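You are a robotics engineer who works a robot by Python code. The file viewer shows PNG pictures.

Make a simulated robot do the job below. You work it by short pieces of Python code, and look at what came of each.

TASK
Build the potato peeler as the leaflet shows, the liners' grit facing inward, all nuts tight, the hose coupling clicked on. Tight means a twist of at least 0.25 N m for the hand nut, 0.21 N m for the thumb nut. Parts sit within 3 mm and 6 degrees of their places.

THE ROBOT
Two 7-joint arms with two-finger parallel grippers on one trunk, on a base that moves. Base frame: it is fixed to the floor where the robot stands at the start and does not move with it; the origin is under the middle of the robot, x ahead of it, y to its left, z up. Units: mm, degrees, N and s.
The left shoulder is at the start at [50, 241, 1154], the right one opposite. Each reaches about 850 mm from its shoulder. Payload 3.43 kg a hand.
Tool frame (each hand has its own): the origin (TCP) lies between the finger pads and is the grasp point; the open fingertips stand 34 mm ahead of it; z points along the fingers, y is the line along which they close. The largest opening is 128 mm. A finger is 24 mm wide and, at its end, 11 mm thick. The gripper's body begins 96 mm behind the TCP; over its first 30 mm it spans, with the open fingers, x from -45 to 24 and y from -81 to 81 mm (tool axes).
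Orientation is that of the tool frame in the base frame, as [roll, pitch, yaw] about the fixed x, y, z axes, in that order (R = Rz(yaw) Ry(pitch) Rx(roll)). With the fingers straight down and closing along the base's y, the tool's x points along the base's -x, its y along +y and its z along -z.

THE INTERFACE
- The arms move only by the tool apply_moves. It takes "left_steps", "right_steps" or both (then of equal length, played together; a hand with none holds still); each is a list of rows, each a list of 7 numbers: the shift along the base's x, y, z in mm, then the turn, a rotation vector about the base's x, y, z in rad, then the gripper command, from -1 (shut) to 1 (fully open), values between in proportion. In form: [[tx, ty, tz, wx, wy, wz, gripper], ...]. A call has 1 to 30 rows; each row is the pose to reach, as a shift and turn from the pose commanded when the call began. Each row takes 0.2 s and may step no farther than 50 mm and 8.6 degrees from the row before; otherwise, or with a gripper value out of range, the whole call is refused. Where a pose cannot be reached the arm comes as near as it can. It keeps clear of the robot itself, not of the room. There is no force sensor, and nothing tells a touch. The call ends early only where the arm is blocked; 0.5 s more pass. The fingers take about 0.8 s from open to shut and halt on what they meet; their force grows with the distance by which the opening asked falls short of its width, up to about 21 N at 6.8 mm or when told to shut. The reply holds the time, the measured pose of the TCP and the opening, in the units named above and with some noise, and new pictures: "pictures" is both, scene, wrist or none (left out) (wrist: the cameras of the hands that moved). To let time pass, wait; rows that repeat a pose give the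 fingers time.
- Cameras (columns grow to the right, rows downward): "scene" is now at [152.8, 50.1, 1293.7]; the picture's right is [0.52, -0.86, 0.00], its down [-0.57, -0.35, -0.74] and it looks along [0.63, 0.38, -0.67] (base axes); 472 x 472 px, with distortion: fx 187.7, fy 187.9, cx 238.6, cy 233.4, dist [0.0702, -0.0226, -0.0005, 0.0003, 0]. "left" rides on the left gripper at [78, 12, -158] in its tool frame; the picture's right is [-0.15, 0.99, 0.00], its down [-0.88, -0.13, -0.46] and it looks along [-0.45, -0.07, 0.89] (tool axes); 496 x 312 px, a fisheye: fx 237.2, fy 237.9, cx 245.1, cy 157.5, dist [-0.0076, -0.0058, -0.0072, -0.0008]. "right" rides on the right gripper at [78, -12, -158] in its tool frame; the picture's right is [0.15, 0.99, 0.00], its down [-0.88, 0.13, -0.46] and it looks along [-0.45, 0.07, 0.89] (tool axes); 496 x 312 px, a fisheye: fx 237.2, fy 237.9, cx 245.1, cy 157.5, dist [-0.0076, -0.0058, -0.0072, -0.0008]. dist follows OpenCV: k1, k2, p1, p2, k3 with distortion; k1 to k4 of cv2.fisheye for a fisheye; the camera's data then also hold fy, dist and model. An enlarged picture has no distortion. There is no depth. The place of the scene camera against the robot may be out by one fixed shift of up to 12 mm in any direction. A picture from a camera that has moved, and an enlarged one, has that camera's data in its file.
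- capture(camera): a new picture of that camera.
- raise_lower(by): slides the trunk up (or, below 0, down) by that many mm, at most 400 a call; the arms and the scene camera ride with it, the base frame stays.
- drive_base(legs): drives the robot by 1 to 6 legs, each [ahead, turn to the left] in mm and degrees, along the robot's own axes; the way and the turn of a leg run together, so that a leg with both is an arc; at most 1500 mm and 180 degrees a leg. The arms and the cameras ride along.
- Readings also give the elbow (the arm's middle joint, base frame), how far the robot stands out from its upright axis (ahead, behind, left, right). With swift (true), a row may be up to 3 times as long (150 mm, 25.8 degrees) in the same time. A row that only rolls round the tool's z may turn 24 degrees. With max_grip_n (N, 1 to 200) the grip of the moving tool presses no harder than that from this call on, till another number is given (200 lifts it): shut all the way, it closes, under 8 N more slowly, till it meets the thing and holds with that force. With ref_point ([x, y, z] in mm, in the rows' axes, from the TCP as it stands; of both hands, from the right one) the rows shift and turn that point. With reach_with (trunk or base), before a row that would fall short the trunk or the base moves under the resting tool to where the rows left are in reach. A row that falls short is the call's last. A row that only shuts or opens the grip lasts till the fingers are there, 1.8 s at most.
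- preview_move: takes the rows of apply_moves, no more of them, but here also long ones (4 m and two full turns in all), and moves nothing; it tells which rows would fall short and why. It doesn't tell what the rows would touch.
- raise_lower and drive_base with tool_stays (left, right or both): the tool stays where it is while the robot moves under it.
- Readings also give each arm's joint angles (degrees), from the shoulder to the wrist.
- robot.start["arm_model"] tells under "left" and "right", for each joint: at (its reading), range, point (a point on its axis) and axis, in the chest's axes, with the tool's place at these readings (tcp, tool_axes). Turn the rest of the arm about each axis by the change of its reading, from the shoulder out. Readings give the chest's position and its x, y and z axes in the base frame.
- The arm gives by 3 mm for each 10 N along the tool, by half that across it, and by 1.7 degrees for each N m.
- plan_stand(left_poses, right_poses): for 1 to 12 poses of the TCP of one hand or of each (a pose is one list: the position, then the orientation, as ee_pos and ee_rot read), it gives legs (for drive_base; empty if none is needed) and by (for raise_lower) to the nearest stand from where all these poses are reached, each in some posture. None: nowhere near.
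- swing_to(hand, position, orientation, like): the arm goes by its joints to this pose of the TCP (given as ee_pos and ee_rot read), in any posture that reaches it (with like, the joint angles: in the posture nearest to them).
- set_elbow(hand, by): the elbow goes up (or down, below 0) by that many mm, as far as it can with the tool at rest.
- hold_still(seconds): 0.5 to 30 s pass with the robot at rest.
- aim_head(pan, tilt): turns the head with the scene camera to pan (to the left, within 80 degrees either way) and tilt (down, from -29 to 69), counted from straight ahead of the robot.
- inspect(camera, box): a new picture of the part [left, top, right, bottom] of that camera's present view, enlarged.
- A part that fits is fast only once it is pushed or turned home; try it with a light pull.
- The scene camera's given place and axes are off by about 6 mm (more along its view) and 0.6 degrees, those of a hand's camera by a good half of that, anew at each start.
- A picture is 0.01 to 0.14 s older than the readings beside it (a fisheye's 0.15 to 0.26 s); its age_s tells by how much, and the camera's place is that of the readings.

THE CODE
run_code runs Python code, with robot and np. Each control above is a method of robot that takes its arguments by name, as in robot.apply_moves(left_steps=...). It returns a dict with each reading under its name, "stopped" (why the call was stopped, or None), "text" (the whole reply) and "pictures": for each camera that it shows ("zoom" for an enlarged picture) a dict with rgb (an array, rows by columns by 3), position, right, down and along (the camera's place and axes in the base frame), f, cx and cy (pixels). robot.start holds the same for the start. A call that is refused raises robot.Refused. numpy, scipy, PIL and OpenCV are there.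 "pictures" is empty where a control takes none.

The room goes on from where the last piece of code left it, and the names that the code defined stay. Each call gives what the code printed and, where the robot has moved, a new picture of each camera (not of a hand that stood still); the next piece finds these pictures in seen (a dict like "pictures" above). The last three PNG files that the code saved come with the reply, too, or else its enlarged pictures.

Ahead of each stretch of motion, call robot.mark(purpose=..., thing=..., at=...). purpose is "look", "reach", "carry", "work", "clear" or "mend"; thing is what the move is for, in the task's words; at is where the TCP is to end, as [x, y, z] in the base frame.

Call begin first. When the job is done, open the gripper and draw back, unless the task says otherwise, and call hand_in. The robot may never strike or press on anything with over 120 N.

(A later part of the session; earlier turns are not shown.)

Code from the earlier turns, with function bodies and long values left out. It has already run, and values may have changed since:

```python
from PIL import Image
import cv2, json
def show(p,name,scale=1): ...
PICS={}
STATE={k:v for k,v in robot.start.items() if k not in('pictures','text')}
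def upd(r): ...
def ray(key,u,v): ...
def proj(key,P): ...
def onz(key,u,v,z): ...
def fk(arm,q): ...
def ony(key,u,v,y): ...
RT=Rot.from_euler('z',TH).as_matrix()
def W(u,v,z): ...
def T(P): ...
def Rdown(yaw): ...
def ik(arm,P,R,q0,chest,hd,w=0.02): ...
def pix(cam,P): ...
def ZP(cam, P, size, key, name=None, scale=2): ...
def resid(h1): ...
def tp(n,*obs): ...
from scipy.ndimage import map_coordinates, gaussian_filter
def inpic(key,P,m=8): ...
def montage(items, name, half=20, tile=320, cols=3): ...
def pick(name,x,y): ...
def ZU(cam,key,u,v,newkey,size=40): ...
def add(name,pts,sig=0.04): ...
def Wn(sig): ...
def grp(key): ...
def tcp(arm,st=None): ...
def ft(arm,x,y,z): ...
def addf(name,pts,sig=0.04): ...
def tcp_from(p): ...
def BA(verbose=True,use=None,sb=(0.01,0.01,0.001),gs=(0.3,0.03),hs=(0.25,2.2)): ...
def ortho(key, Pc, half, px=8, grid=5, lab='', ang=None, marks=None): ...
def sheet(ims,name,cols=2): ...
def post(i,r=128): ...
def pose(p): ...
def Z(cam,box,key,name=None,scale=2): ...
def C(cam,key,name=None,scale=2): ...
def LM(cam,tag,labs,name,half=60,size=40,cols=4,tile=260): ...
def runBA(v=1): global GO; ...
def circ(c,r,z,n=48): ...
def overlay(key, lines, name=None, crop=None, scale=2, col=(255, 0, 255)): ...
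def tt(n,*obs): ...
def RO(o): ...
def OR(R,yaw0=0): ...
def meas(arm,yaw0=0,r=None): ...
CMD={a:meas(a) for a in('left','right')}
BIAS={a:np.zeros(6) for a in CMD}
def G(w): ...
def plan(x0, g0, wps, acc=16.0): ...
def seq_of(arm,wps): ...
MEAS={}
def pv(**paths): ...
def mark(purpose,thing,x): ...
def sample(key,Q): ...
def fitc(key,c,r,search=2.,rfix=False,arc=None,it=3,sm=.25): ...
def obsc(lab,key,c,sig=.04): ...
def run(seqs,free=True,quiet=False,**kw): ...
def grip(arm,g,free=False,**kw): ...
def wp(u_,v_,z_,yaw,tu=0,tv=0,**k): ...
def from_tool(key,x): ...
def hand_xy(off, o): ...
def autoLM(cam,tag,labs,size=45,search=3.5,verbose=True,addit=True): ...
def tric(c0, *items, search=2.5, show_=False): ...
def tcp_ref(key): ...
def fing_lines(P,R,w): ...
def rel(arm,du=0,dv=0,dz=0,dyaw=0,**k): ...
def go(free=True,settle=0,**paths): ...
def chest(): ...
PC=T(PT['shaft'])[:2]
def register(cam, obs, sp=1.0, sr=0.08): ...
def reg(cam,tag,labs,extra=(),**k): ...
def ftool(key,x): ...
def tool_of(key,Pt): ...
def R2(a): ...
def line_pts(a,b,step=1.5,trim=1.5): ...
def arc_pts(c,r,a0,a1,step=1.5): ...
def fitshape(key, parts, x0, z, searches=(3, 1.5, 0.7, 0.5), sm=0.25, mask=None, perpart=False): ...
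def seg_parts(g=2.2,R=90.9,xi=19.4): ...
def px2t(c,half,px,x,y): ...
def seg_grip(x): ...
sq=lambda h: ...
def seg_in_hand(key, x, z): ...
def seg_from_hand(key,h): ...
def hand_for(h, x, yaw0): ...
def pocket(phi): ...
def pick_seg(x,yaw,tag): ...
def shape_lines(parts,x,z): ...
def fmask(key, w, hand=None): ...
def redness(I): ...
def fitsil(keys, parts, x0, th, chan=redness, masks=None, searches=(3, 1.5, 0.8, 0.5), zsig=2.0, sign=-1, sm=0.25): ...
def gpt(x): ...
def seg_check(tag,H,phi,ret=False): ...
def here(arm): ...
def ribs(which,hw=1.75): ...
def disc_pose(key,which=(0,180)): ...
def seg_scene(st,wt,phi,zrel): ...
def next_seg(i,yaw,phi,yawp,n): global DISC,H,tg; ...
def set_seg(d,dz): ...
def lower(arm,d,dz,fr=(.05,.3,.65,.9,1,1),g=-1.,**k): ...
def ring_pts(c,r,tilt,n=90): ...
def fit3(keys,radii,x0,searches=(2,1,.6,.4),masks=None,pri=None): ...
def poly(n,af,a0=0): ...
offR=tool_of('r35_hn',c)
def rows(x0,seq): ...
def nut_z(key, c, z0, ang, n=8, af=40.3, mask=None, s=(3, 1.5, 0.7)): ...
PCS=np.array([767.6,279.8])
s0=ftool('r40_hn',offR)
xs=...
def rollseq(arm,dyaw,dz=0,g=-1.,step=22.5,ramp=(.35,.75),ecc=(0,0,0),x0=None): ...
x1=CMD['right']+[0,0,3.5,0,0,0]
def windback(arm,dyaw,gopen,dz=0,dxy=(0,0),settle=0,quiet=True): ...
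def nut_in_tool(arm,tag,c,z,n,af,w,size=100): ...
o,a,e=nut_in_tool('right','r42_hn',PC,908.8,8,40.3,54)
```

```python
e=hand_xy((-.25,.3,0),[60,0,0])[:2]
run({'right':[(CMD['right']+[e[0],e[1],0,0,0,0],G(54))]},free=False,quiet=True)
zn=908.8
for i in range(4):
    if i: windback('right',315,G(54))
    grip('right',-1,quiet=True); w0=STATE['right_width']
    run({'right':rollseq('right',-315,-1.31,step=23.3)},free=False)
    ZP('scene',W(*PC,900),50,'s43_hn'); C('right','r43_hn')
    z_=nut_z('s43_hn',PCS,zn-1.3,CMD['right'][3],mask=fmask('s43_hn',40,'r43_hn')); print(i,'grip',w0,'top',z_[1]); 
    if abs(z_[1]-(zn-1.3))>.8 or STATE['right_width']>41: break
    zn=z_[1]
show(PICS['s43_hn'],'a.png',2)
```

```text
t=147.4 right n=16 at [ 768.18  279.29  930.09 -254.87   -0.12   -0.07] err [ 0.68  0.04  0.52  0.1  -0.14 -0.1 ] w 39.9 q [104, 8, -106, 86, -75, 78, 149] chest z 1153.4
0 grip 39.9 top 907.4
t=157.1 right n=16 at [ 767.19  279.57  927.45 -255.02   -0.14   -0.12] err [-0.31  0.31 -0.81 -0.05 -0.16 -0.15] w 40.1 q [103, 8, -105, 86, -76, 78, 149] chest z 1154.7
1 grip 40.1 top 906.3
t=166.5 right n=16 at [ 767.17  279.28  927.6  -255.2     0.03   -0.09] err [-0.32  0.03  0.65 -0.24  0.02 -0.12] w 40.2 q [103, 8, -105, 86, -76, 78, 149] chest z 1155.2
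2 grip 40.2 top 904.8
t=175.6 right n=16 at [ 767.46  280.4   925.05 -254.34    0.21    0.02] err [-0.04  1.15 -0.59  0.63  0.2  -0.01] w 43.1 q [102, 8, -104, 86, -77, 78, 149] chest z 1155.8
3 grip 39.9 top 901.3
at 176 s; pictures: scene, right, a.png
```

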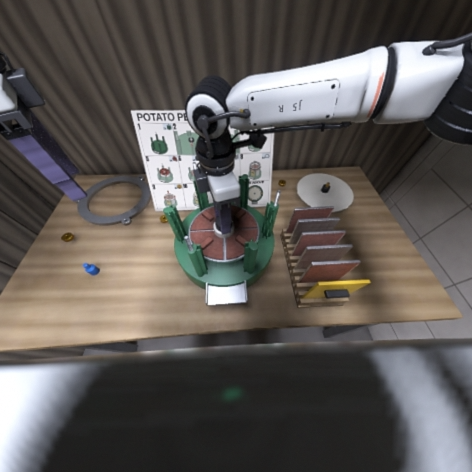

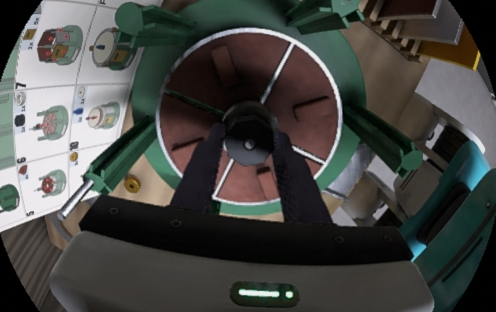

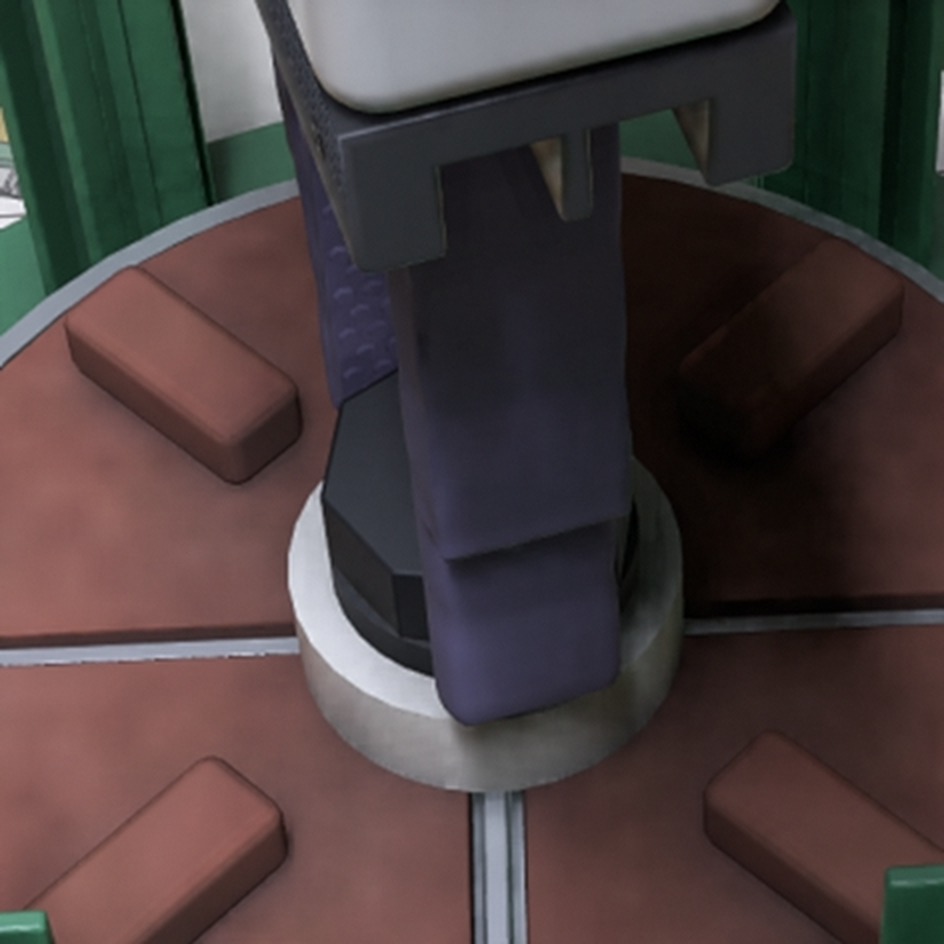

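```python
ZP('right',W(*PC,895),80,'r44_hn','a.png'); ZP('scene',W(*PC,890),30,'s44_hn','b.png')
mk=fmask('s44_hn',43,'r44_hn'); print(nut_z('s44_hn',PCS,903,np.arange(0,45,1.),mask=mk))
im=PICS['r44_hn']['rgb'].astype(float); Image.fromarray((255*(im/255)**.5).astype('u1')).resize((992,992),Image.LANCZOS).save('a.png')
im=PICS['s44_hn']['rgb'].astype(float); Image.fromarray((255*(im/255)**.55).astype('u1')).resize((944,944),Image.LANCZOS).save('b.png')
overlay('s44_hn',[circ(PCS,22,z) for z in(881.5,885,)]+[circ(PCS,28,881.5)],'c.png')
print(fitsil(['r35_hn'],[arc_pts((0,0),22,150,210,.5)],[884.4,82.6,0,766],0,chan=lambda I:I,sign=0,searches=(1,.5),zsig=.01))
for n,uv in(('oct top',(555,246)),('oct bot',(552,172)),('flange top',(520,146)),('flange bot',(520,119))):
    c,d=ray('r35_hn',*uv); c=T(c); d=T(d); R_=20.15 if 'oct' in n else 22
    t=np.linspace(100,260,3200); X=c+t[:,None]*d; rr=(884.5-X[:,0]) if 'oct' in n else np.hypot(X[:,0]-884.5,X[:,1]-82.6); print(n,X[np.argmin(np.abs(rr-R_)+(X[:,0]>884)*99)])
```

```text
(7.381720105806987, np.float64(904.2), np.float64(37.0))
(array([884.58,  82.03,  -1.96, 766.  ]), 0.3244117209476799, [0.02])
oct top [864.35  82.53 779.02]
oct bot [864.36  82.69 762.15]
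flange top [862.65  80.06 762.53]
flange bot [862.64  80.14 755.59]
at 176 s; pictures: a.png, b.png, c.png
```

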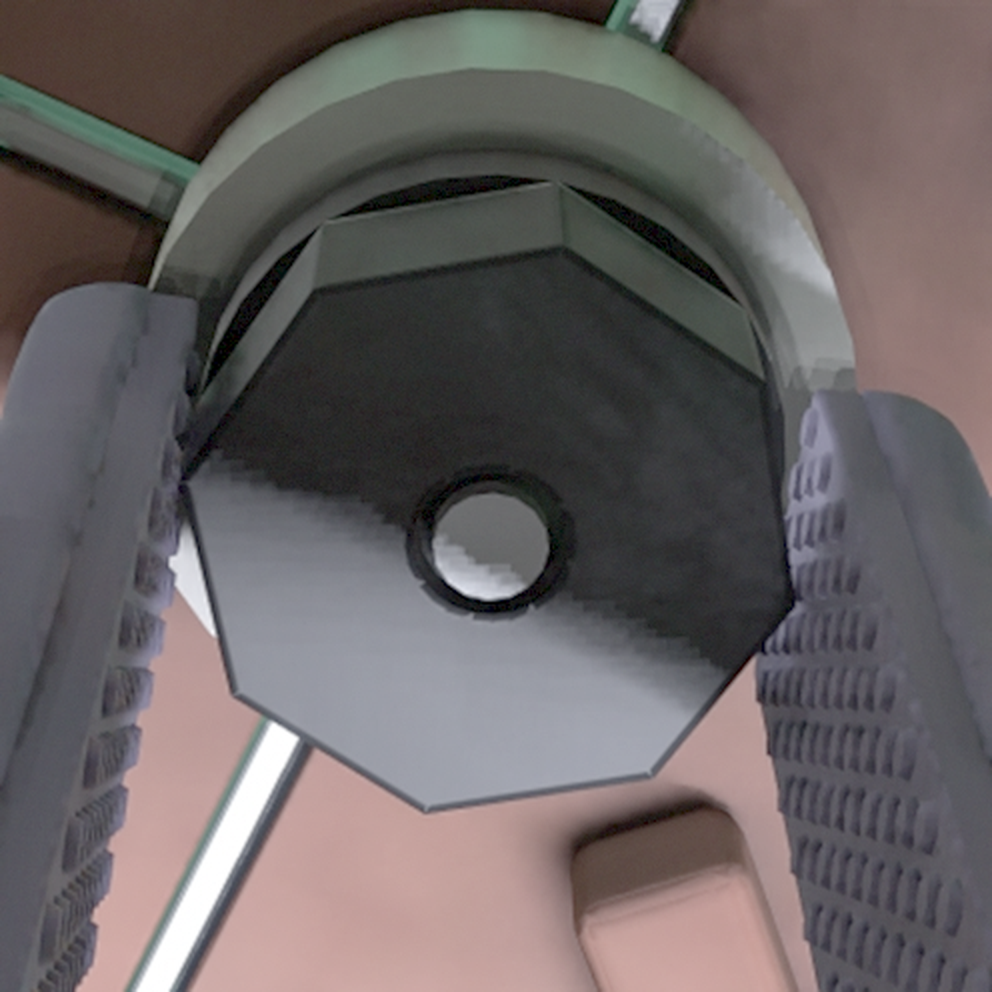

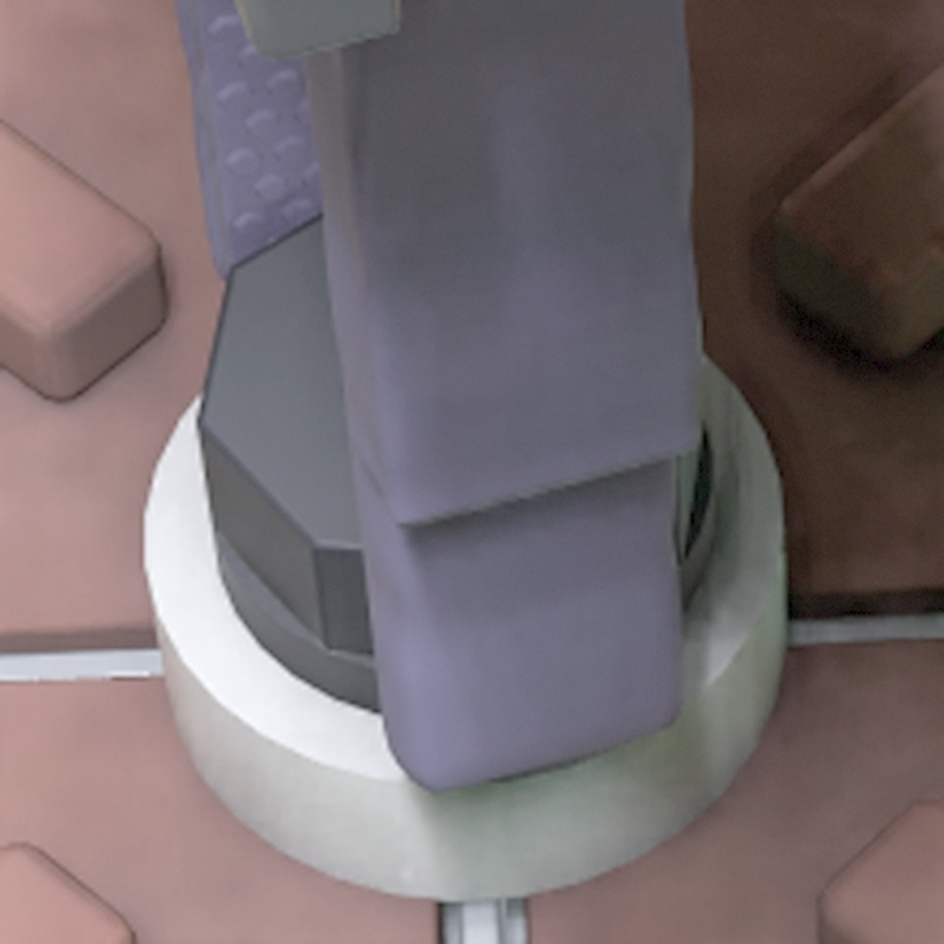

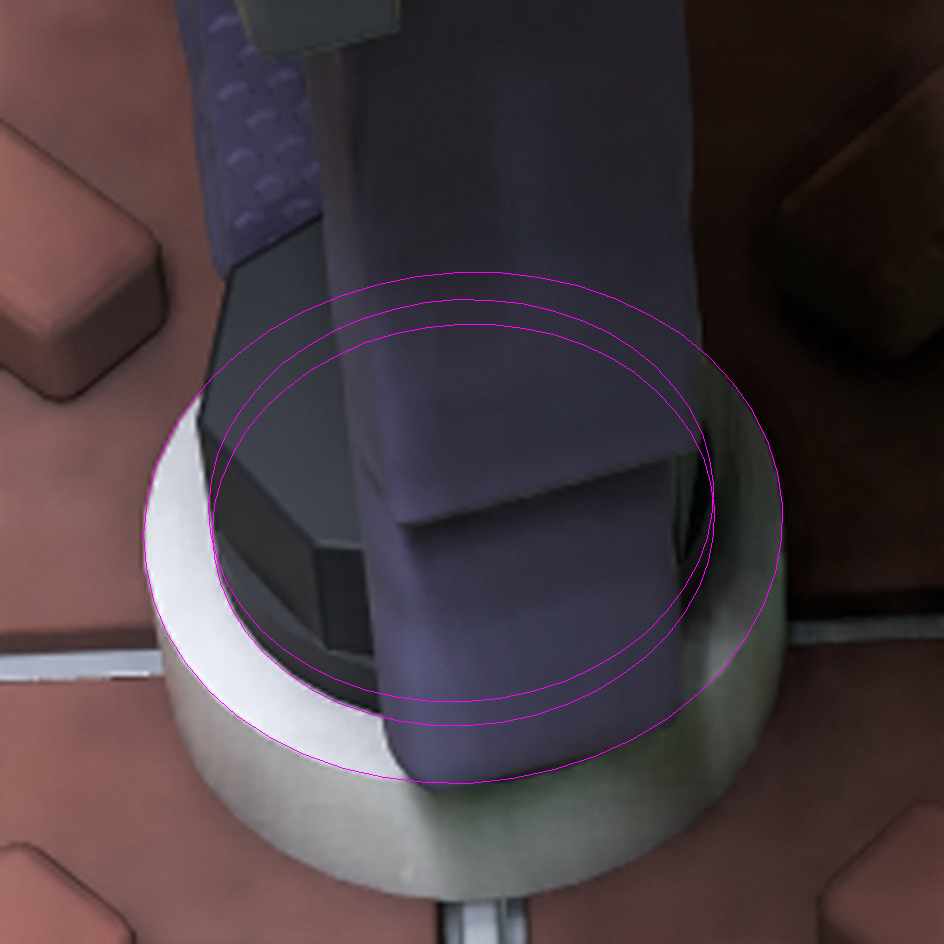

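```python
def img_rot(k1,k2,zpl,c,rmin,rmax,mask_w=None):
    # rotation (deg) of the static scene between two pictures of one camera, both read with the first one's pose
    p1=PICS[k1]; p2=dict(PICS[k2])
    for f in('position','right','down','along','state'): p2[f]=p1[f]
    a=np.radians(np.arange(0,360,.1)); r=np.arange(rmin,rmax,1.); Q=np.stack([c[0]+np.outer(r,np.cos(a)),c[1]+np.outer(r,np.sin(a)),np.full((len(r),len(a)),zpl)],-1)
    PICS['_t']=p2; p2.pop('_f',None); m=fmask(k1,mask_w)(Q[...,:2].reshape(-1,2),Q[...,2].ravel()).reshape(Q.shape[:2]); m=cv2.erode(m.astype('u1'),np.ones((5,61),'u1'))
    uv=proj(k1,Q.reshape(-1,3)@RT.T)/p1['scale']; m=m*((uv.min(1)>15)&(uv.max(1)<480)).reshape(m.shape)
    A=np.log(sample(k1,Q).mean(-1)+10); B=np.log(sample('_t',Q).mean(-1)+10); A=np.gradient(gaussian_filter(A,(0,2)),axis=1)*m; B=np.gradient(gaussian_filter(B,(0,2)),axis=1)
    s=np.arange(-30,31); cc=np.array([(A*np.roll(B,k,1)).sum() for k in s]); i=cc.argmax(); y=cc[i-1:i+2]
    return .1*(s[i]+.5*(y[0]-y[2])/(y[0]-2*y[1]+y[2]))
box=[130,20,370,260]; Z('right',box,'r44a')
mark('clear','hand nut',[*PC,1050])
grip('right',G(58)); Z('right',box,'r44b')
dy=img_rot('r44a','r44b',863,PC,40,92,60); print('spring back',dy,'deg =',abs(dy)/1.7,'N m')
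for z in(952,953.5): sheet([ortho(k_,[*post(3,120),z],20,11,lab='p3') for k_ in('r2_p3','s2_p3','s1_p3','l20_seg')],'a.png' if z==952 else 'b.png')
```

```text
t=176.6 right n=1 at [ 767.33  279.18  925.92 -255.      0.04    0.02] err [-0.17 -0.07  0.28 -0.04  0.03 -0.01] w 57.9 q [102, 8, -104, 86, -77, 79, 149] chest z 1155.8
spring back -2.173642212152481 deg = 1.2786130659720476 N m
at 177 s; pictures: scene, right, a.png, b.png
```

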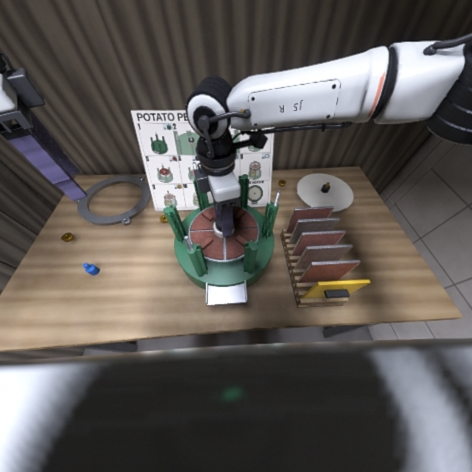

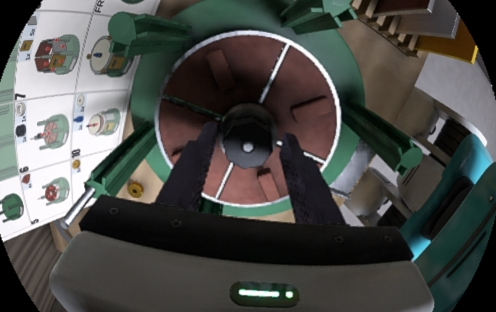

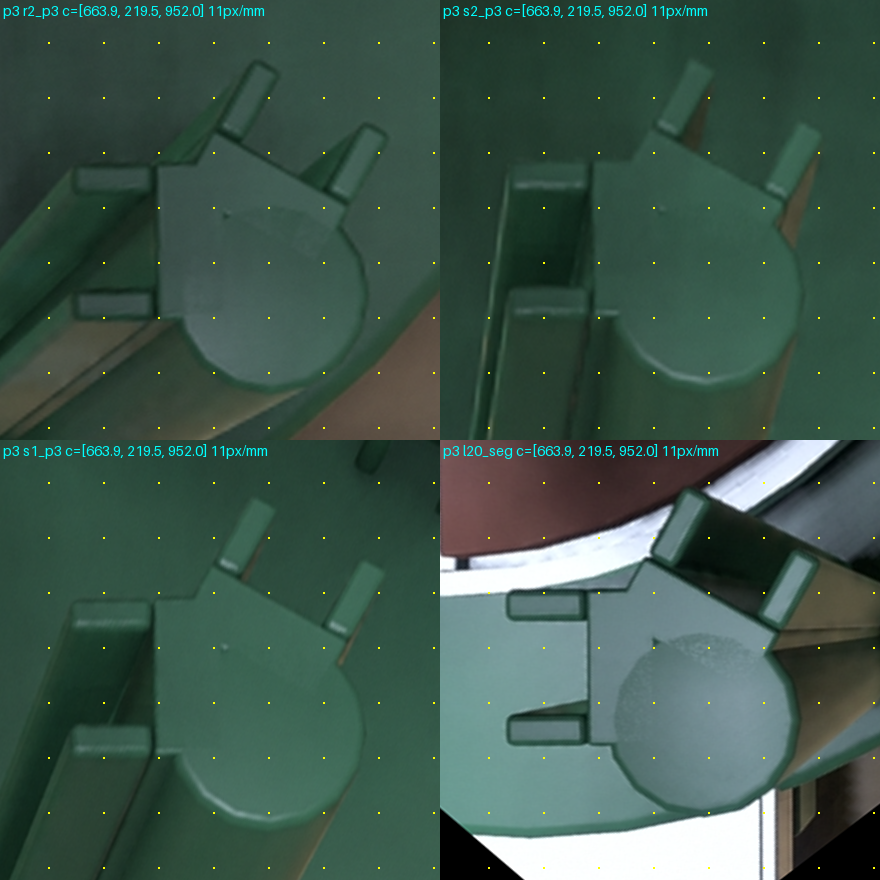

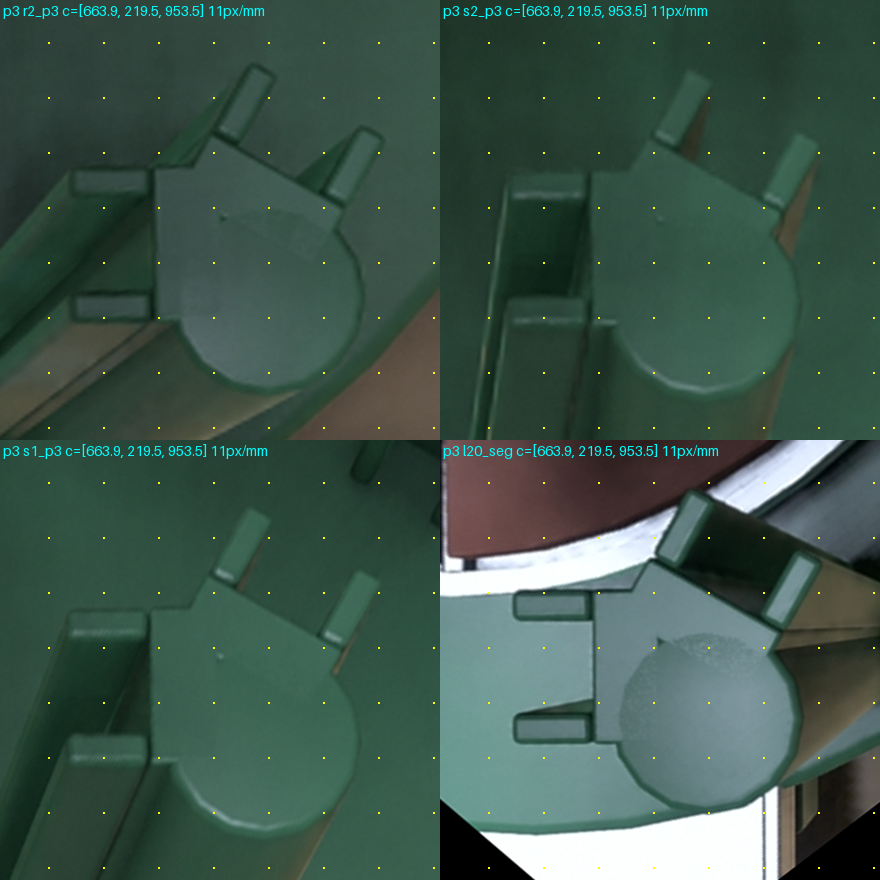

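```python
PC=np.array([767.6,279.8]); PA=0.13; AP=105.9; ZP_=952.5
def slot(psi): a=np.radians(psi+PA); return PC+AP*np.array([np.cos(a),np.sin(a)])
ch,hd=chest(); print(ch,hd)
for dzc in(0,68):
  for nm,p,yaw in(('60',[*slot(60),1148],-30),('0',[*slot(0),1148],-90),('120',[*slot(120),1148],-150),('door rack',[588,35,1060],-90),('door rack',[588,35,990],-90),('L5',[793,35,912],-90)):
    q,e=ik('right',W(*p),RO([yaw,0,0]),[110,5,-100,60,-75,100,0],ch+[0,0,dzc],hd,w=.01); print(dzc,nm,q.round(0),round(e,1))
ZP('scene',W(700,35,908),110,'s45_rack'); ZP('scene',W(770,35,908),70,'s45_rackB')
def rect(hx,hy): return [line_pts((hx,-hy),(hx,hy),1.),line_pts((hx,hy),(-hx,hy),.5,.8),line_pts((-hx,hy),(-hx,-hy),1.),line_pts((-hx,-hy),(hx,-hy),.5,.8)]
PL=[588,633,673,713,753.4,793.4]
for u in PL: print(u,fitshape('s2_rackF' if u<640 else 's2_rackB',rect(3,52),[u,34.7,0],908.3,searches=(1.5,.8,.5)))
```

```text
[ 235.7  347.4 1155.8] 14.29472518445927
0 60 [ 117.  -23.  -90.   23.  -70.  108. -101.] 6.2
0 0 [115. -19. -95.  13. -72. 110. -57.] 0.0
0 120 [123.  -9. -90.  64. -58. 100.  44.] 0.0
0 door rack [118.  64. -86. 136. -60. 101. -16.] 0.0
0 door rack [112.  67. -95. 143. -73.  92. -15.] 0.0
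0 L5 [ 100.   46. -105.   99.  -84.   81.  -39.] 0.0
68 60 [109. -18. -90.  37. -74. 101. -94.] 0.0
68 0 [109.  -7. -94.  39. -73. 101. -44.] 0.0
68 120 [117.  -7. -93.  73. -62.  92.  49.] 0.0
68 door rack [112.  67. -95. 142. -72.  93. -15.] 0.0
68 door rack [ 109.   66. -110.  144.  -87.   83.  -15.] 2.8
68 L5 [  94.   44. -110.   97.  -89.   73.  -39.] 0.0
588 (array([588.26,  34.32,   0.14]), 0.2681506806105487, [0.06, 0.45, 0.44, 0.0])
633 (array([632.79,  34.79,   0.11]), 0.13900965148028116, [-0.09, 0.12, -0.21, 0.13])
673 (array([672.79,  34.88,   0.24]), 0.09590576534326048, [-0.05, 0.15, -0.1, 0.15])
713 (array([712.75,  34.98,   0.16]), 0.08802819951752905, [-0.0, 0.16, -0.02, 0.04])
753.4 (array([752.68,  35.14,   0.25]), 0.09529747611205129, [-0.01, 0.21, 0.0, 0.09])
793.4 (array([792.59,  34.98,   0.55]), 0.15617211403894038, [0.09, 0.42, 0.05, 0.08])
at 177 s; pictures: 816_zoom.png, 818_zoom.png
```

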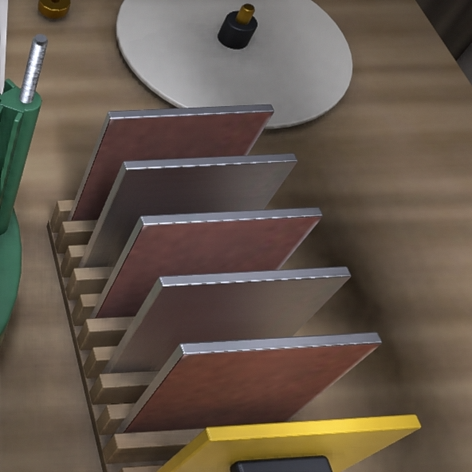

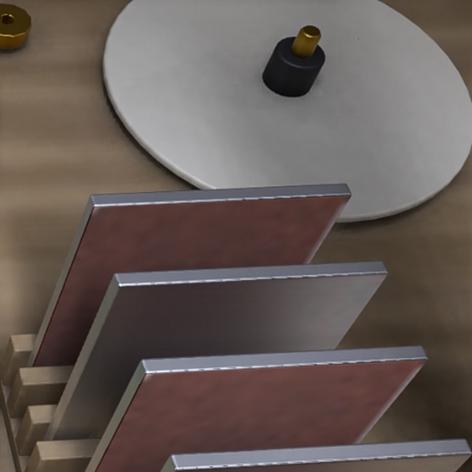

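```python
mark('clear','hand nut',[*PC,994])
z0=STATE['chest position'][2]
r=upd(robot.raise_lower(by=68)); print(STATE['chest position'],STATE['trunk travel left (down, up)'],r['stopped'])
for a in CMD:
    m=meas(a,CMD[a][3]); print(a,m,m-here(a)); CMD[a][2]+=68
    print('  after',m-here(a))
PL=[588.2,632.8,672.8,712.8,752.7,792.7]; PV=34.9; ZPL=908.3
path=[wp(767.6,279.5,1080,-245,r=40),wp(PL[5],PV,1050,-90,g=G(20),r=60),wp(PL[5],PV,960,-90)]
pv(right=path)
```

```text
[236.7, 348.7, 1221.5] [-394.0, 8.0] None
left [ 776.16  558.03 1126.3   -60.2     0.08   -0.06] [ 1.46 -1.3  66.61 -0.02  0.03 -0.05]
  after [ 1.46 -1.3  -1.39 -0.02  0.03 -0.05]
right [ 767.01  278.9   992.67 -254.95   -0.05    0.01] [-0.49 -0.35 67.03  0.02 -0.06 -0.02]
  after [-0.49 -0.35 -0.97  0.02 -0.06 -0.02]
27 rows: every row is in reach
at 178 s; pictures: scene, right, left
```

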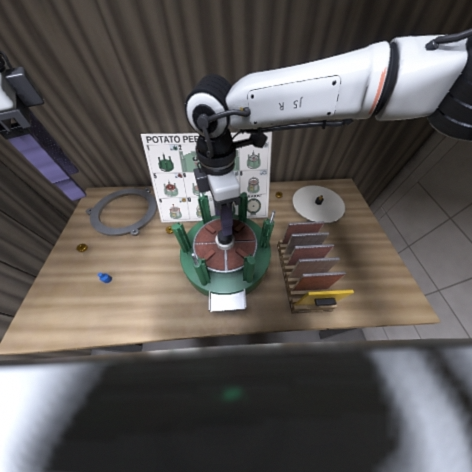

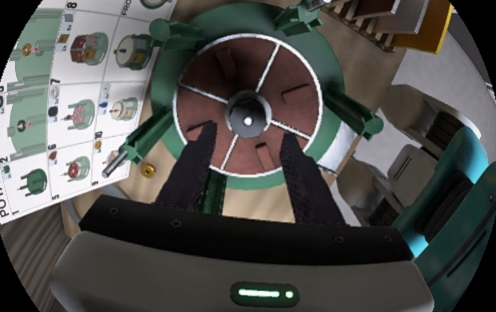

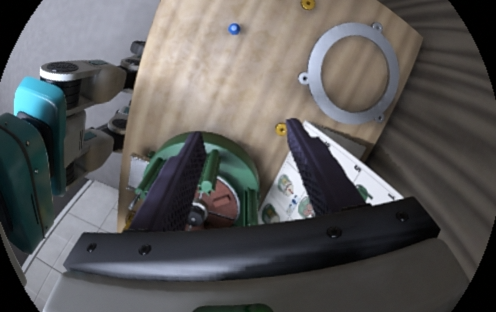

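```python
mark('reach','liner',[PL[5],PV,960])
go(settle=1,right=path)
ZP('right',W(PL[5],PV+20,900),150,'r46_pl','a.png'); ZP('scene',W(*PC,885),45,'s46_nut','b.png')
o=reg('scene','s46a',['stFL','stR','stB'],sp=.5,sr=.04)
print(fitshape('r46_pl',rect(3,52),[PL[5],PV,0],ZPL,searches=(2.5,1.5,.8,.5),mask=fmask('r46_pl',20)))
```

```text
t=183.8 right n=28 at [792.15  34.17 958.06 -89.91  -0.04  -0.06] err [-0.55 -0.73 -1.94  0.09 -0.04 -0.06] w 19.8 q [92, 47, -98, 99, -89, 84, -39] chest z 1219.7
  landmarks ['stFL', 'stR', 'stB']
  reg ('scene2', 183.8) [-0.    0.   -0.01] [ 0.1   0.02 -0.03] res [0.41 0.28 0.71]
(array([794.53,  33.  ,   0.16]), 0.052862528467901876, [-0.49, 0.05, -0.01, 0.05])
at 184 s; pictures: scene, right, a.png, b.png
```

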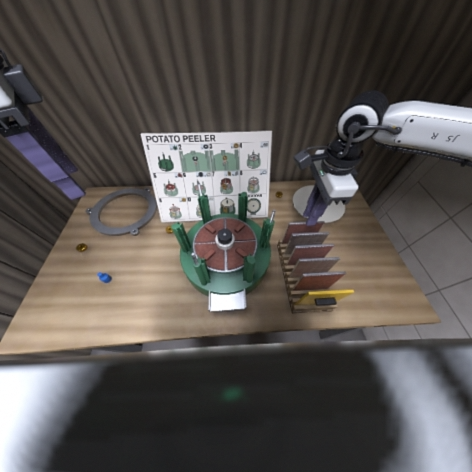

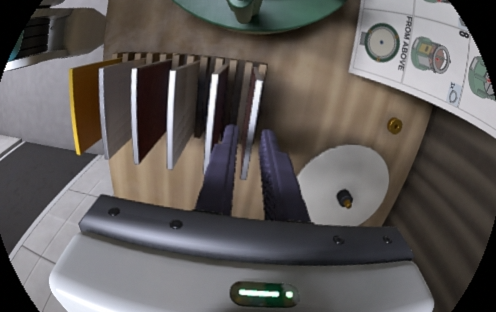

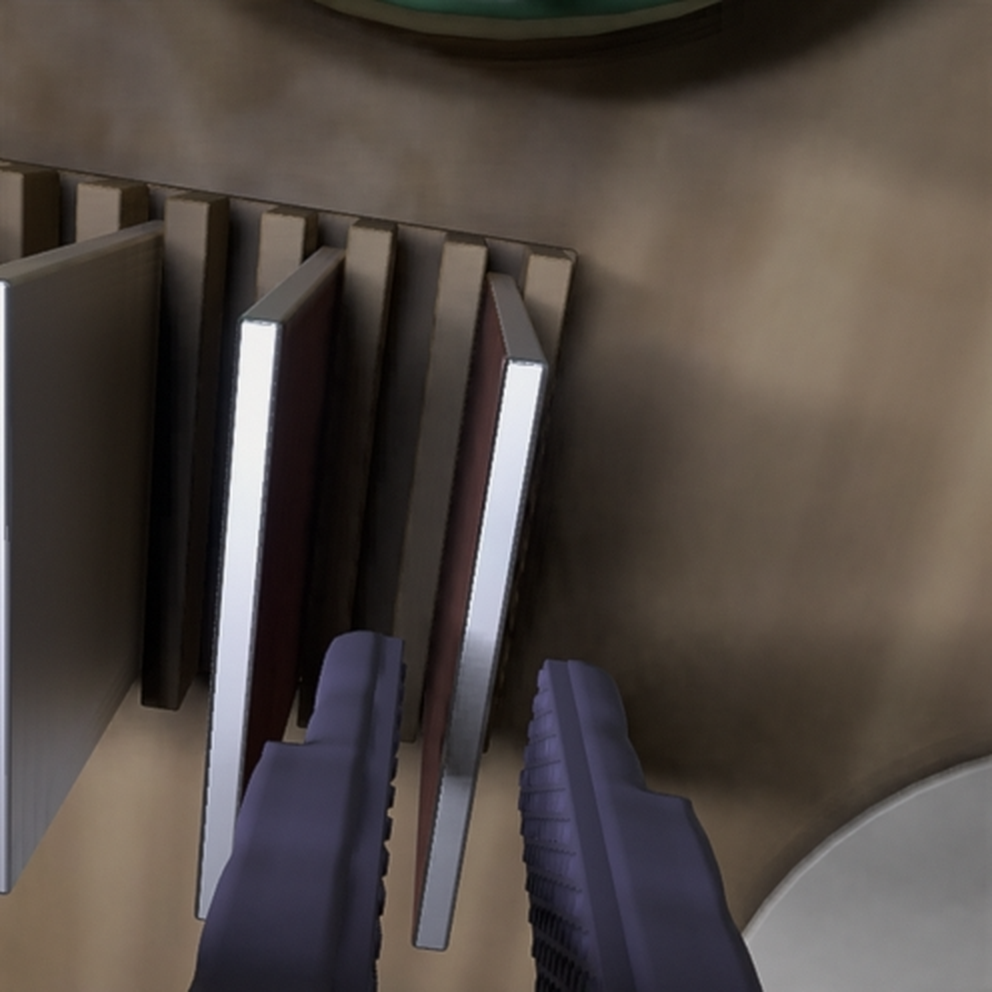

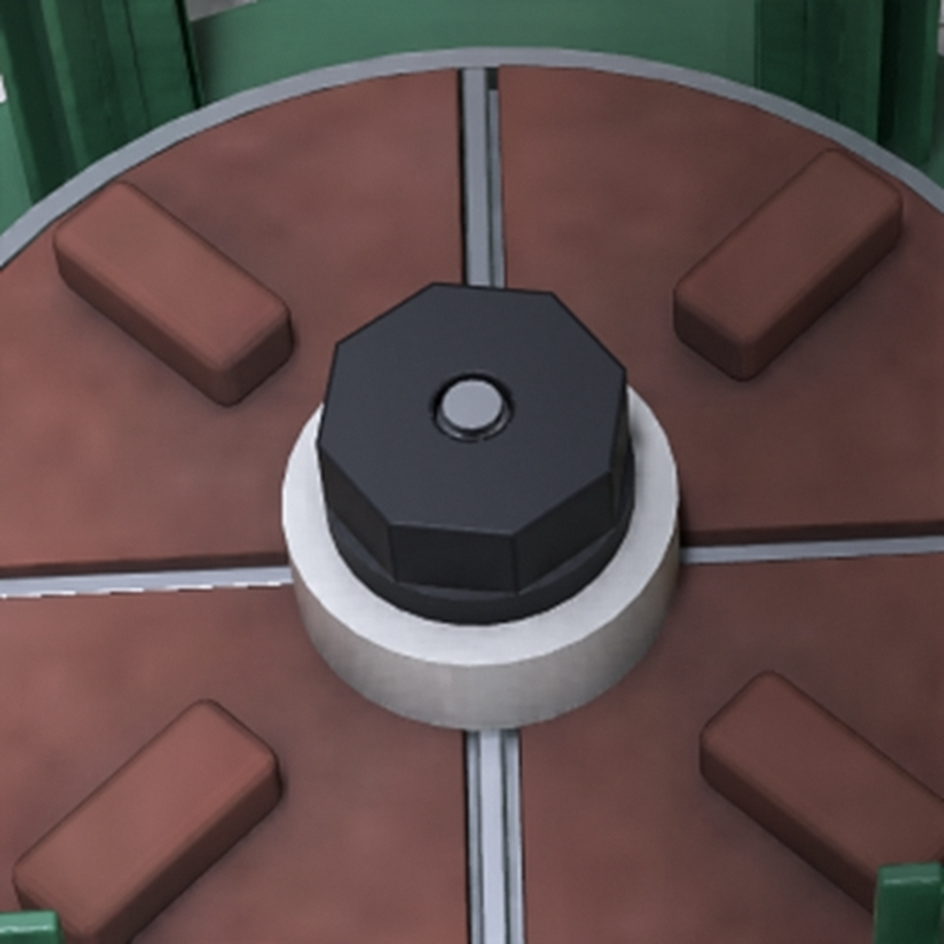

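```python
def onv(key,x,y,v):
    c,d=ray(key,x,y); c=T(c); d=T(d); return c+d*(v-c[1])/d[1]
def plate_top(tag,x0,z,w):
    x,e,pp=fitsil([tag],rect(3,52),[*x0,z],0,chan=lambda I:I,sign=0,searches=(2.5,1.5,.8,.5),masks=[fmask(tag,w)],zsig=1.); return x,e,pp
x,e,pp=plate_top('r46_pl',[794,33.5,0],ZPL,20); print(x,e,pp); o=tool_of('r46_pl',x[[0,1,3]]); print(o,ftool('r46_pl',[0,0,0]))
print('top near',onv('r46_pl',526,360,x[1]+52),'bottom near',onv('r46_pl',499,273,x[1]+52))
dxy=hand_xy([o[0]+.6,o[1],0],[-90,0,0])[:2]; print(dxy)
mark('reach','liner',[PL[5],PV,916])
go(right=[rel('right',dxy[0],dxy[1],-(o[2]-8),v=22)])
grip('right',-1); ZP('right',W(PL[5],PV+25,880),220,'r47_pl','a.png')
x,e,pp=plate_top('r47_pl',[*ftool('r47_pl',[-.6,0,8])[:2],0],ftool('r47_pl',[0,0,8])[2],6); print(x,e,pp,tool_of('r47_pl',x[[0,1,3]]))
```

```text
[796.54  28.54   0.12 874.35] 0.036378351713459614 [0.0, -0.02, -0.0, None]
[-4.74  3.88 84.37] [792.63  33.39 958.72]
top near [796.66  80.54 871.96] bottom near [796.89  80.54 705.36]
[ 3.88 -4.14]
t=185.8 right n=5 at [795.83  29.19 883.97 -89.83  -0.01  -0.16] err [-0.48 -1.2   1.32  0.12  0.01 -0.13] w 19.8 q [84, 45, -100, 95, -95, 76, -40] chest z 1219.7
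t=186.8 right n=1 at [794.75  29.2  885.04 -89.83   0.03   0.37] err [-1.32 -0.59  1.73  0.06  0.04  0.46] w 7.0 q [84, 45, -100, 95, -95, 76, -40] chest z 1219.7
[796.79  29.79   0.15 889.88] 0.009888769264542945 [0.0, 0.01, -0.0, None] [ 0.38  1.67 -4.3 ]
at 187 s; pictures: scene, right, a.png
```

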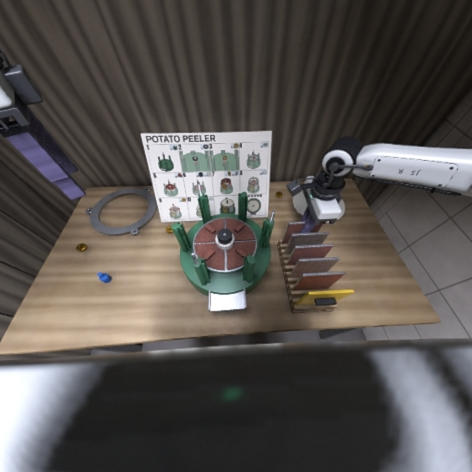

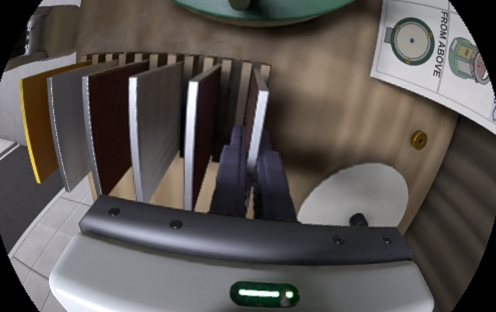

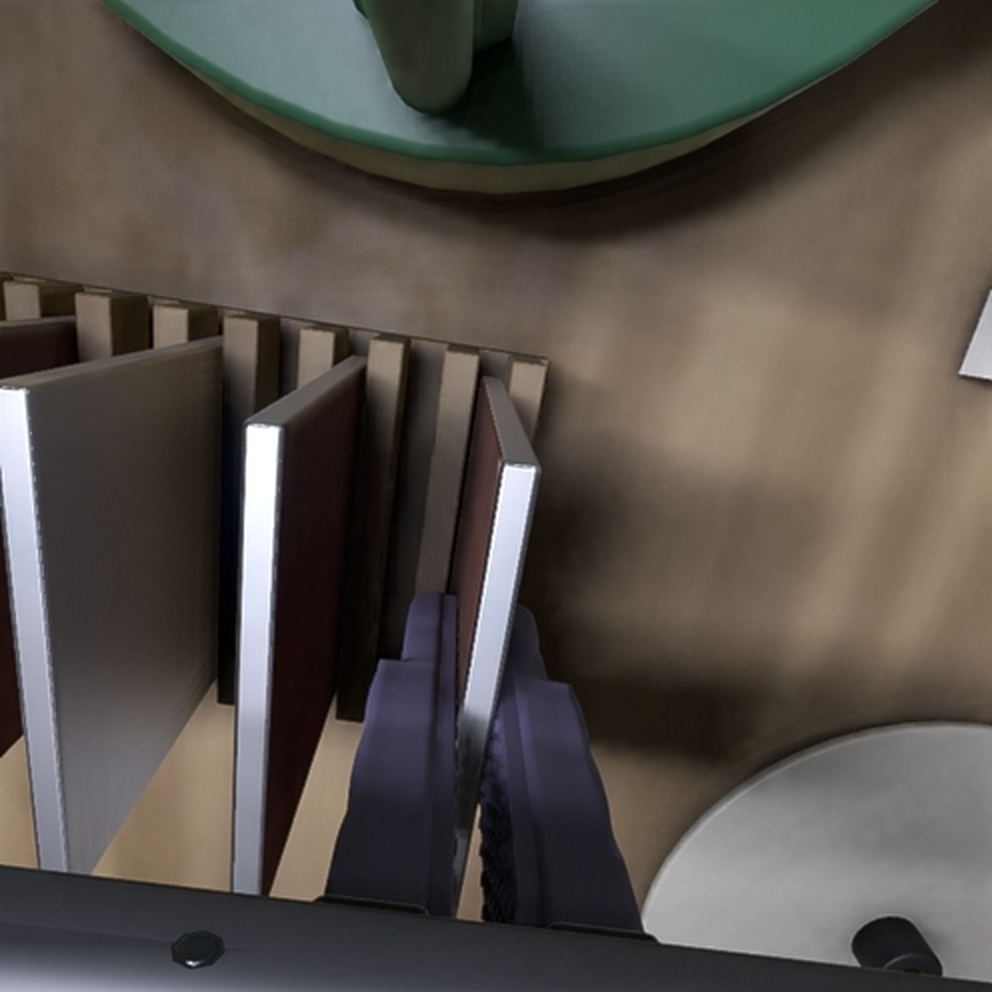

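```python
def plate_in_hand(tag,ztop,yaw,v0=0.):
    # the top face's near end and long edges, at a fixed height
    dz=tcp_ref(tag)[0][2]-MEAS['right' if tag[0]=='r' else 'left'][2]; z=ztop+dz
    zt=tcp_ref(tag)[0][2]-z; c=ftool(tag,[v0,0,zt]); ang=OR(tcp_ref(tag)[1],yaw)[0]+90
    parts=[line_pts((3,20),(3,52),1.),line_pts((3,52),(-3,52),.4,.8),line_pts((-3,52),(-3,20),1.)]
    x,e,pp=fitshape(tag,parts,[*c[:2],ang],z,searches=(3,1.5,.8,.5))
    return tool_of(tag,[x[0],x[1],z]),x[2]-ang,e,x
print(T(onz('r47_pl',520,463,908.3)),ftool('r47_pl',[0,0,0]),MEAS['right'])
h=plate_in_hand('r47_pl',ZPL,-90,5.); print(h)
overlay('r47_pl',shape_lines(rect(3,52),h[3],ZPL+tcp_ref('r47_pl')[0][2]-MEAS['right'][2]),'a.png')
print('bottom near',onv('r47_pl',491,377,h[3][1]+52),onv('r46_pl',499,273,33+52),onv('r46_pl',333,250,33+52),'top',onv('r46_pl',262,320,33+52))
ZP('scene',W(770,35,908),70,'s47_rackB','b.png')
for u in PL[2:5]: print(u,fitshape('s47_rackB',rect(3,52),[u,34.9,0],908.3,searches=(1.5,.8,.5)))
```

```text
[794.95  85.3  908.3 ] [795.09  29.4  885.59] [794.75  29.2  885.04 -89.83   0.03   0.37]
(array([  3.65,   0.17, -23.26]), np.float64(-0.0033739253769260735), 0.10765463572063474, array([795.39,  33.07,   0.14]))
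bottom near [794.13  85.07 760.52] [794.47  85.   761.4 ] [754.19  85.   769.82] top [754.41  85.   906.08]
672.8 (array([672.74,  35.16,   0.4 ]), 0.13679823937517546, [-0.15, -0.03, -0.11, -0.12])
712.8 (array([712.53,  35.25,   0.  ]), 0.10932152151078083, [-0.08, -0.0, -0.14, -0.1])
752.7 (array([752.65,  35.28,   0.47]), 0.10064784300728513, [-0.0, 0.04, 0.0, 0.46])
at 187 s; pictures: a.png, b.png
```

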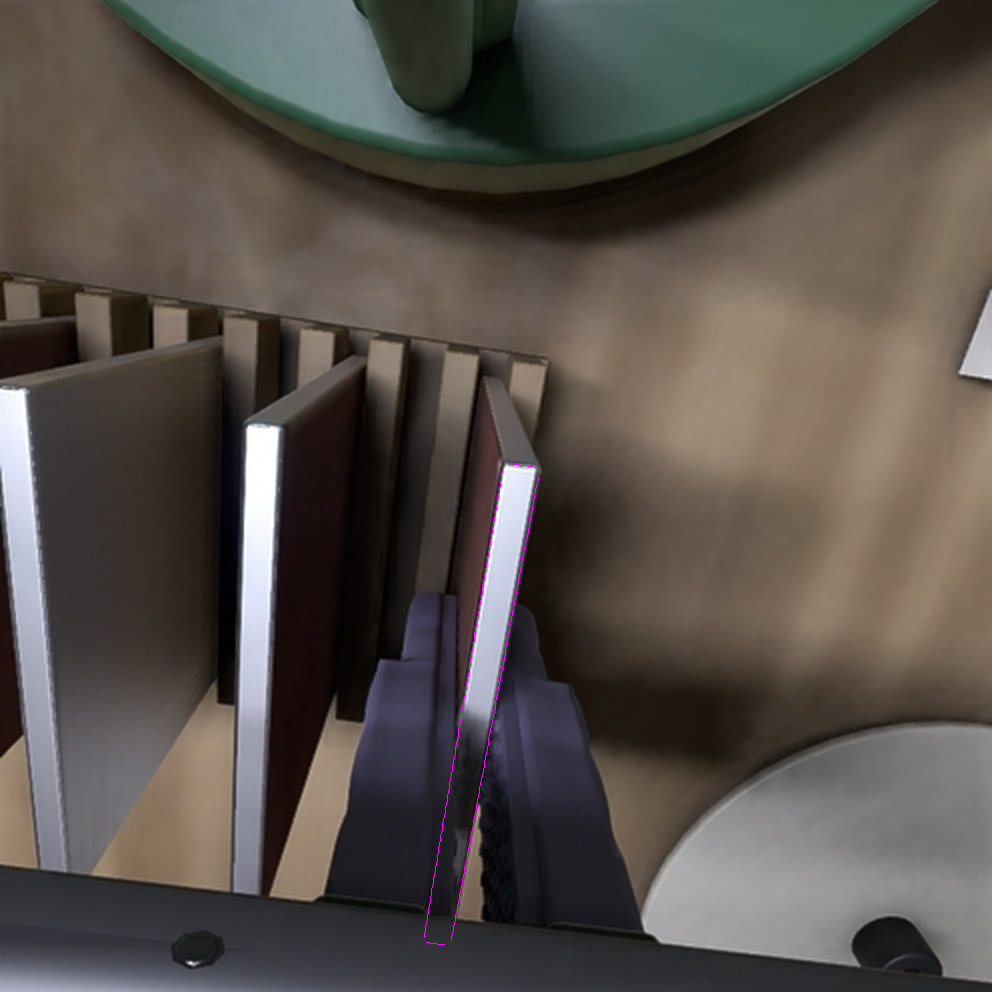

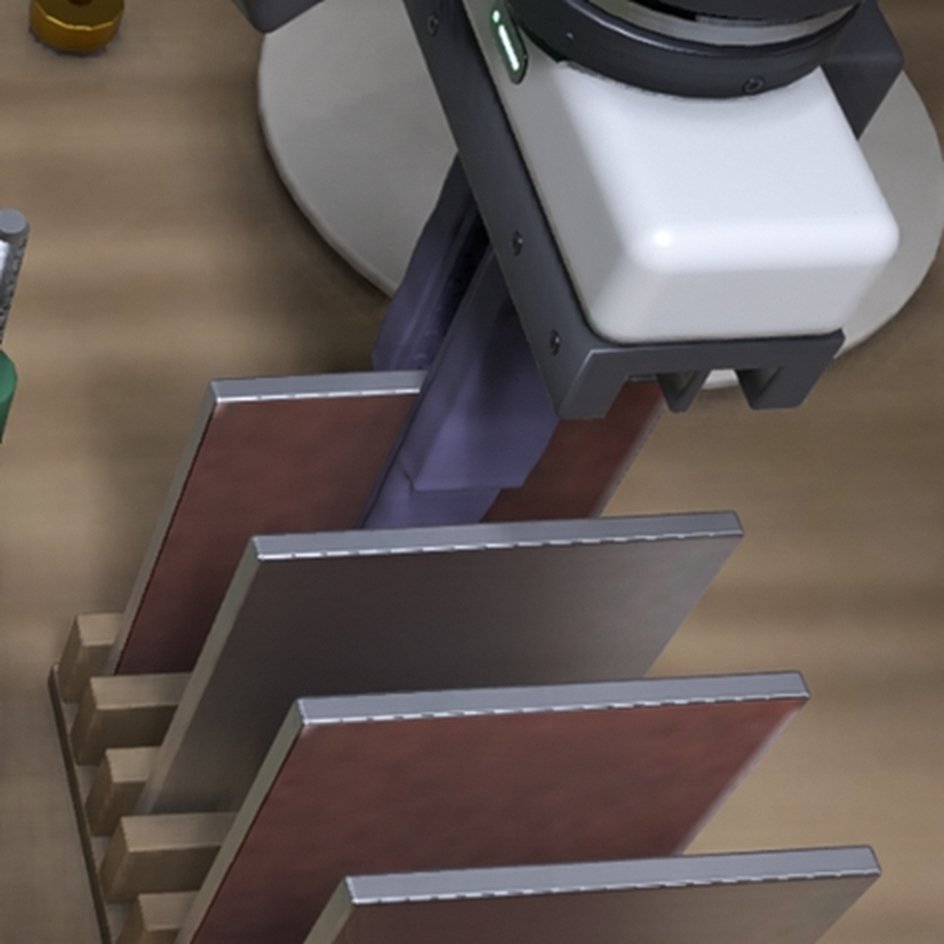

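```python
ZPL=905.8; PH=139.
for i,u in enumerate(PL): 
    x=fitshape('s2_rackF' if u<640 else 's2_rackB',rect(3,52),[u+1.5,33.5,0],ZPL,searches=(1.5,.8,.5))[0]; print(x); PL[i]=x[0]
PV=33.4
h=plate_in_hand('r47_pl',ZPL,-90,5.); print(h); HP=h[0]*[1,0,1]+[.5,0,0]
STUD=[PC+128*np.array([np.cos(np.radians(a+PA)),np.sin(np.radians(a+PA))]) for a in(30,150,270)]
PLACED=[]
def segdist(p,a,b): t=np.clip((p-a)@(b-a)/((b-a)@(b-a)),0,1); return np.linalg.norm(p-a-t*(b-a))
def plate_clear(arm,path,hp):
    s=[x+BIAS[arm] for x,g in seq_of(arm,path)]; s=[here(arm)]+s; worst=[99,99,99]
    for a,b in zip(s[:-1],s[1:]):
        for t in np.linspace(0,1,8):
            x=a+(b-a)*t; e=[x[:3]+hand_xy(hp+[k,0,PH],x[3:]) for k in(-52,52)]; zb=e[0][2]
            if zb<1002: worst[0]=min(worst[0],min(segdist(p,e[0][:2],e[1][:2]) for p in STUD)-7)
            if min(segdist(post(i,120),e[0][:2],e[1][:2]) for i in range(6))<28: worst[1]=min(worst[1],zb-ZP_)
            for psi in PLACED:
                d=np.array([-np.sin(np.radians(psi)),np.cos(np.radians(psi))])
                if min(segdist(slot(psi)+d*k,e[0][:2],e[1][:2]) for k in range(-52,53,8))<7: worst[2]=min(worst[2],zb-970)
    print('clearance: studs %.1f, over posts %.1f, over plates %.1f'%tuple(worst))
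def slot_hand(psi,hp,yaw,zb):
    o=hand_xy(hp+[0,0,PH],[yaw+PA,0,0]); return np.r_[slot(psi)-o[:2],zb-o[2],yaw+PA]
tg=slot_hand(60,HP,-30,958); zt=tg[2]+16; print(tg)
c=here('right')
path=[wp(794.6,c[1],c[2]+40,-90,r=15),wp(794.6,c[1],zt,-90,r=55),wp(799,190,zt,-88,r=50),wp(tg[0],tg[1],zt,tg[3],r=8),wp(*tg,v=14)]
plate_clear('right',path,HP); pv(right=path)
```

```text
[589.12  34.01   0.15]
[633.93  33.67   0.14]
[674.19  33.82   0.24]
[714.42  33.82   0.17]
[754.61  33.25   0.25]
[794.78  33.08   0.56]
(array([  3.2 ,   0.36, -20.76]), np.float64(-0.017611183796858207), 0.147403843184127, array([795.57,  32.62,   0.12]))
[ 823.55  369.79 1076.24  -29.87]
clearance: studs 6.0, over posts 5.5, over plates 99.0
20 rows: every row is in reach
at 187 s; pictures: scene
```

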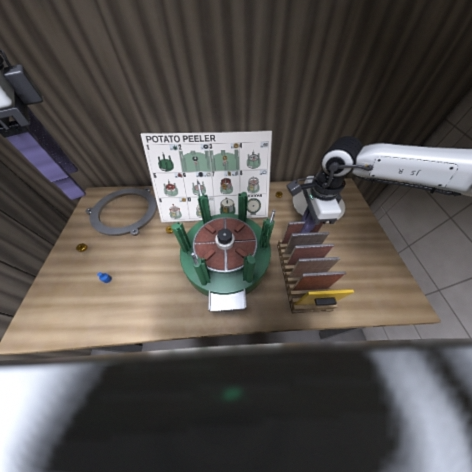

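```python
tg=slot_hand(60,HP,-30,963); zt=tg[2]+16
path=[wp(794.6,c[1],c[2]+40,-90,r=15),wp(794.6,c[1],zt,-90,r=55),wp(799,190,zt,-88,r=50),wp(tg[0],tg[1],zt,tg[3],r=8),wp(*tg,v=14)]
mark('carry','liner',tg)
go(settle=2,right=path)
def ends(psi): d=np.array([-np.sin(np.radians(psi+PA)),np.cos(np.radians(psi+PA))]); return slot(psi)+52*d,slot(psi)-52*d
e1,e2=ends(60)
ZP('right',W(*e1,955),60,'r48_n','a.png'); ZP('scene',W(*slot(60),960),80,'s48','b.png'); ZP('right',W(*slot(60),990),200,'r48_all','c.png')
```

```text
t=191.3 right n=22 at [ 824.17  371.25 1081.15  -29.98   -0.12   -0.05] err [ 0.62  1.46 -0.09 -0.11 -0.12 -0.05] w 7.0 q [101, -15, -88, 45, -82, 97, -90] chest z 1222.3
at 191 s; pictures: scene, right, a.png, b.png, c.png
```

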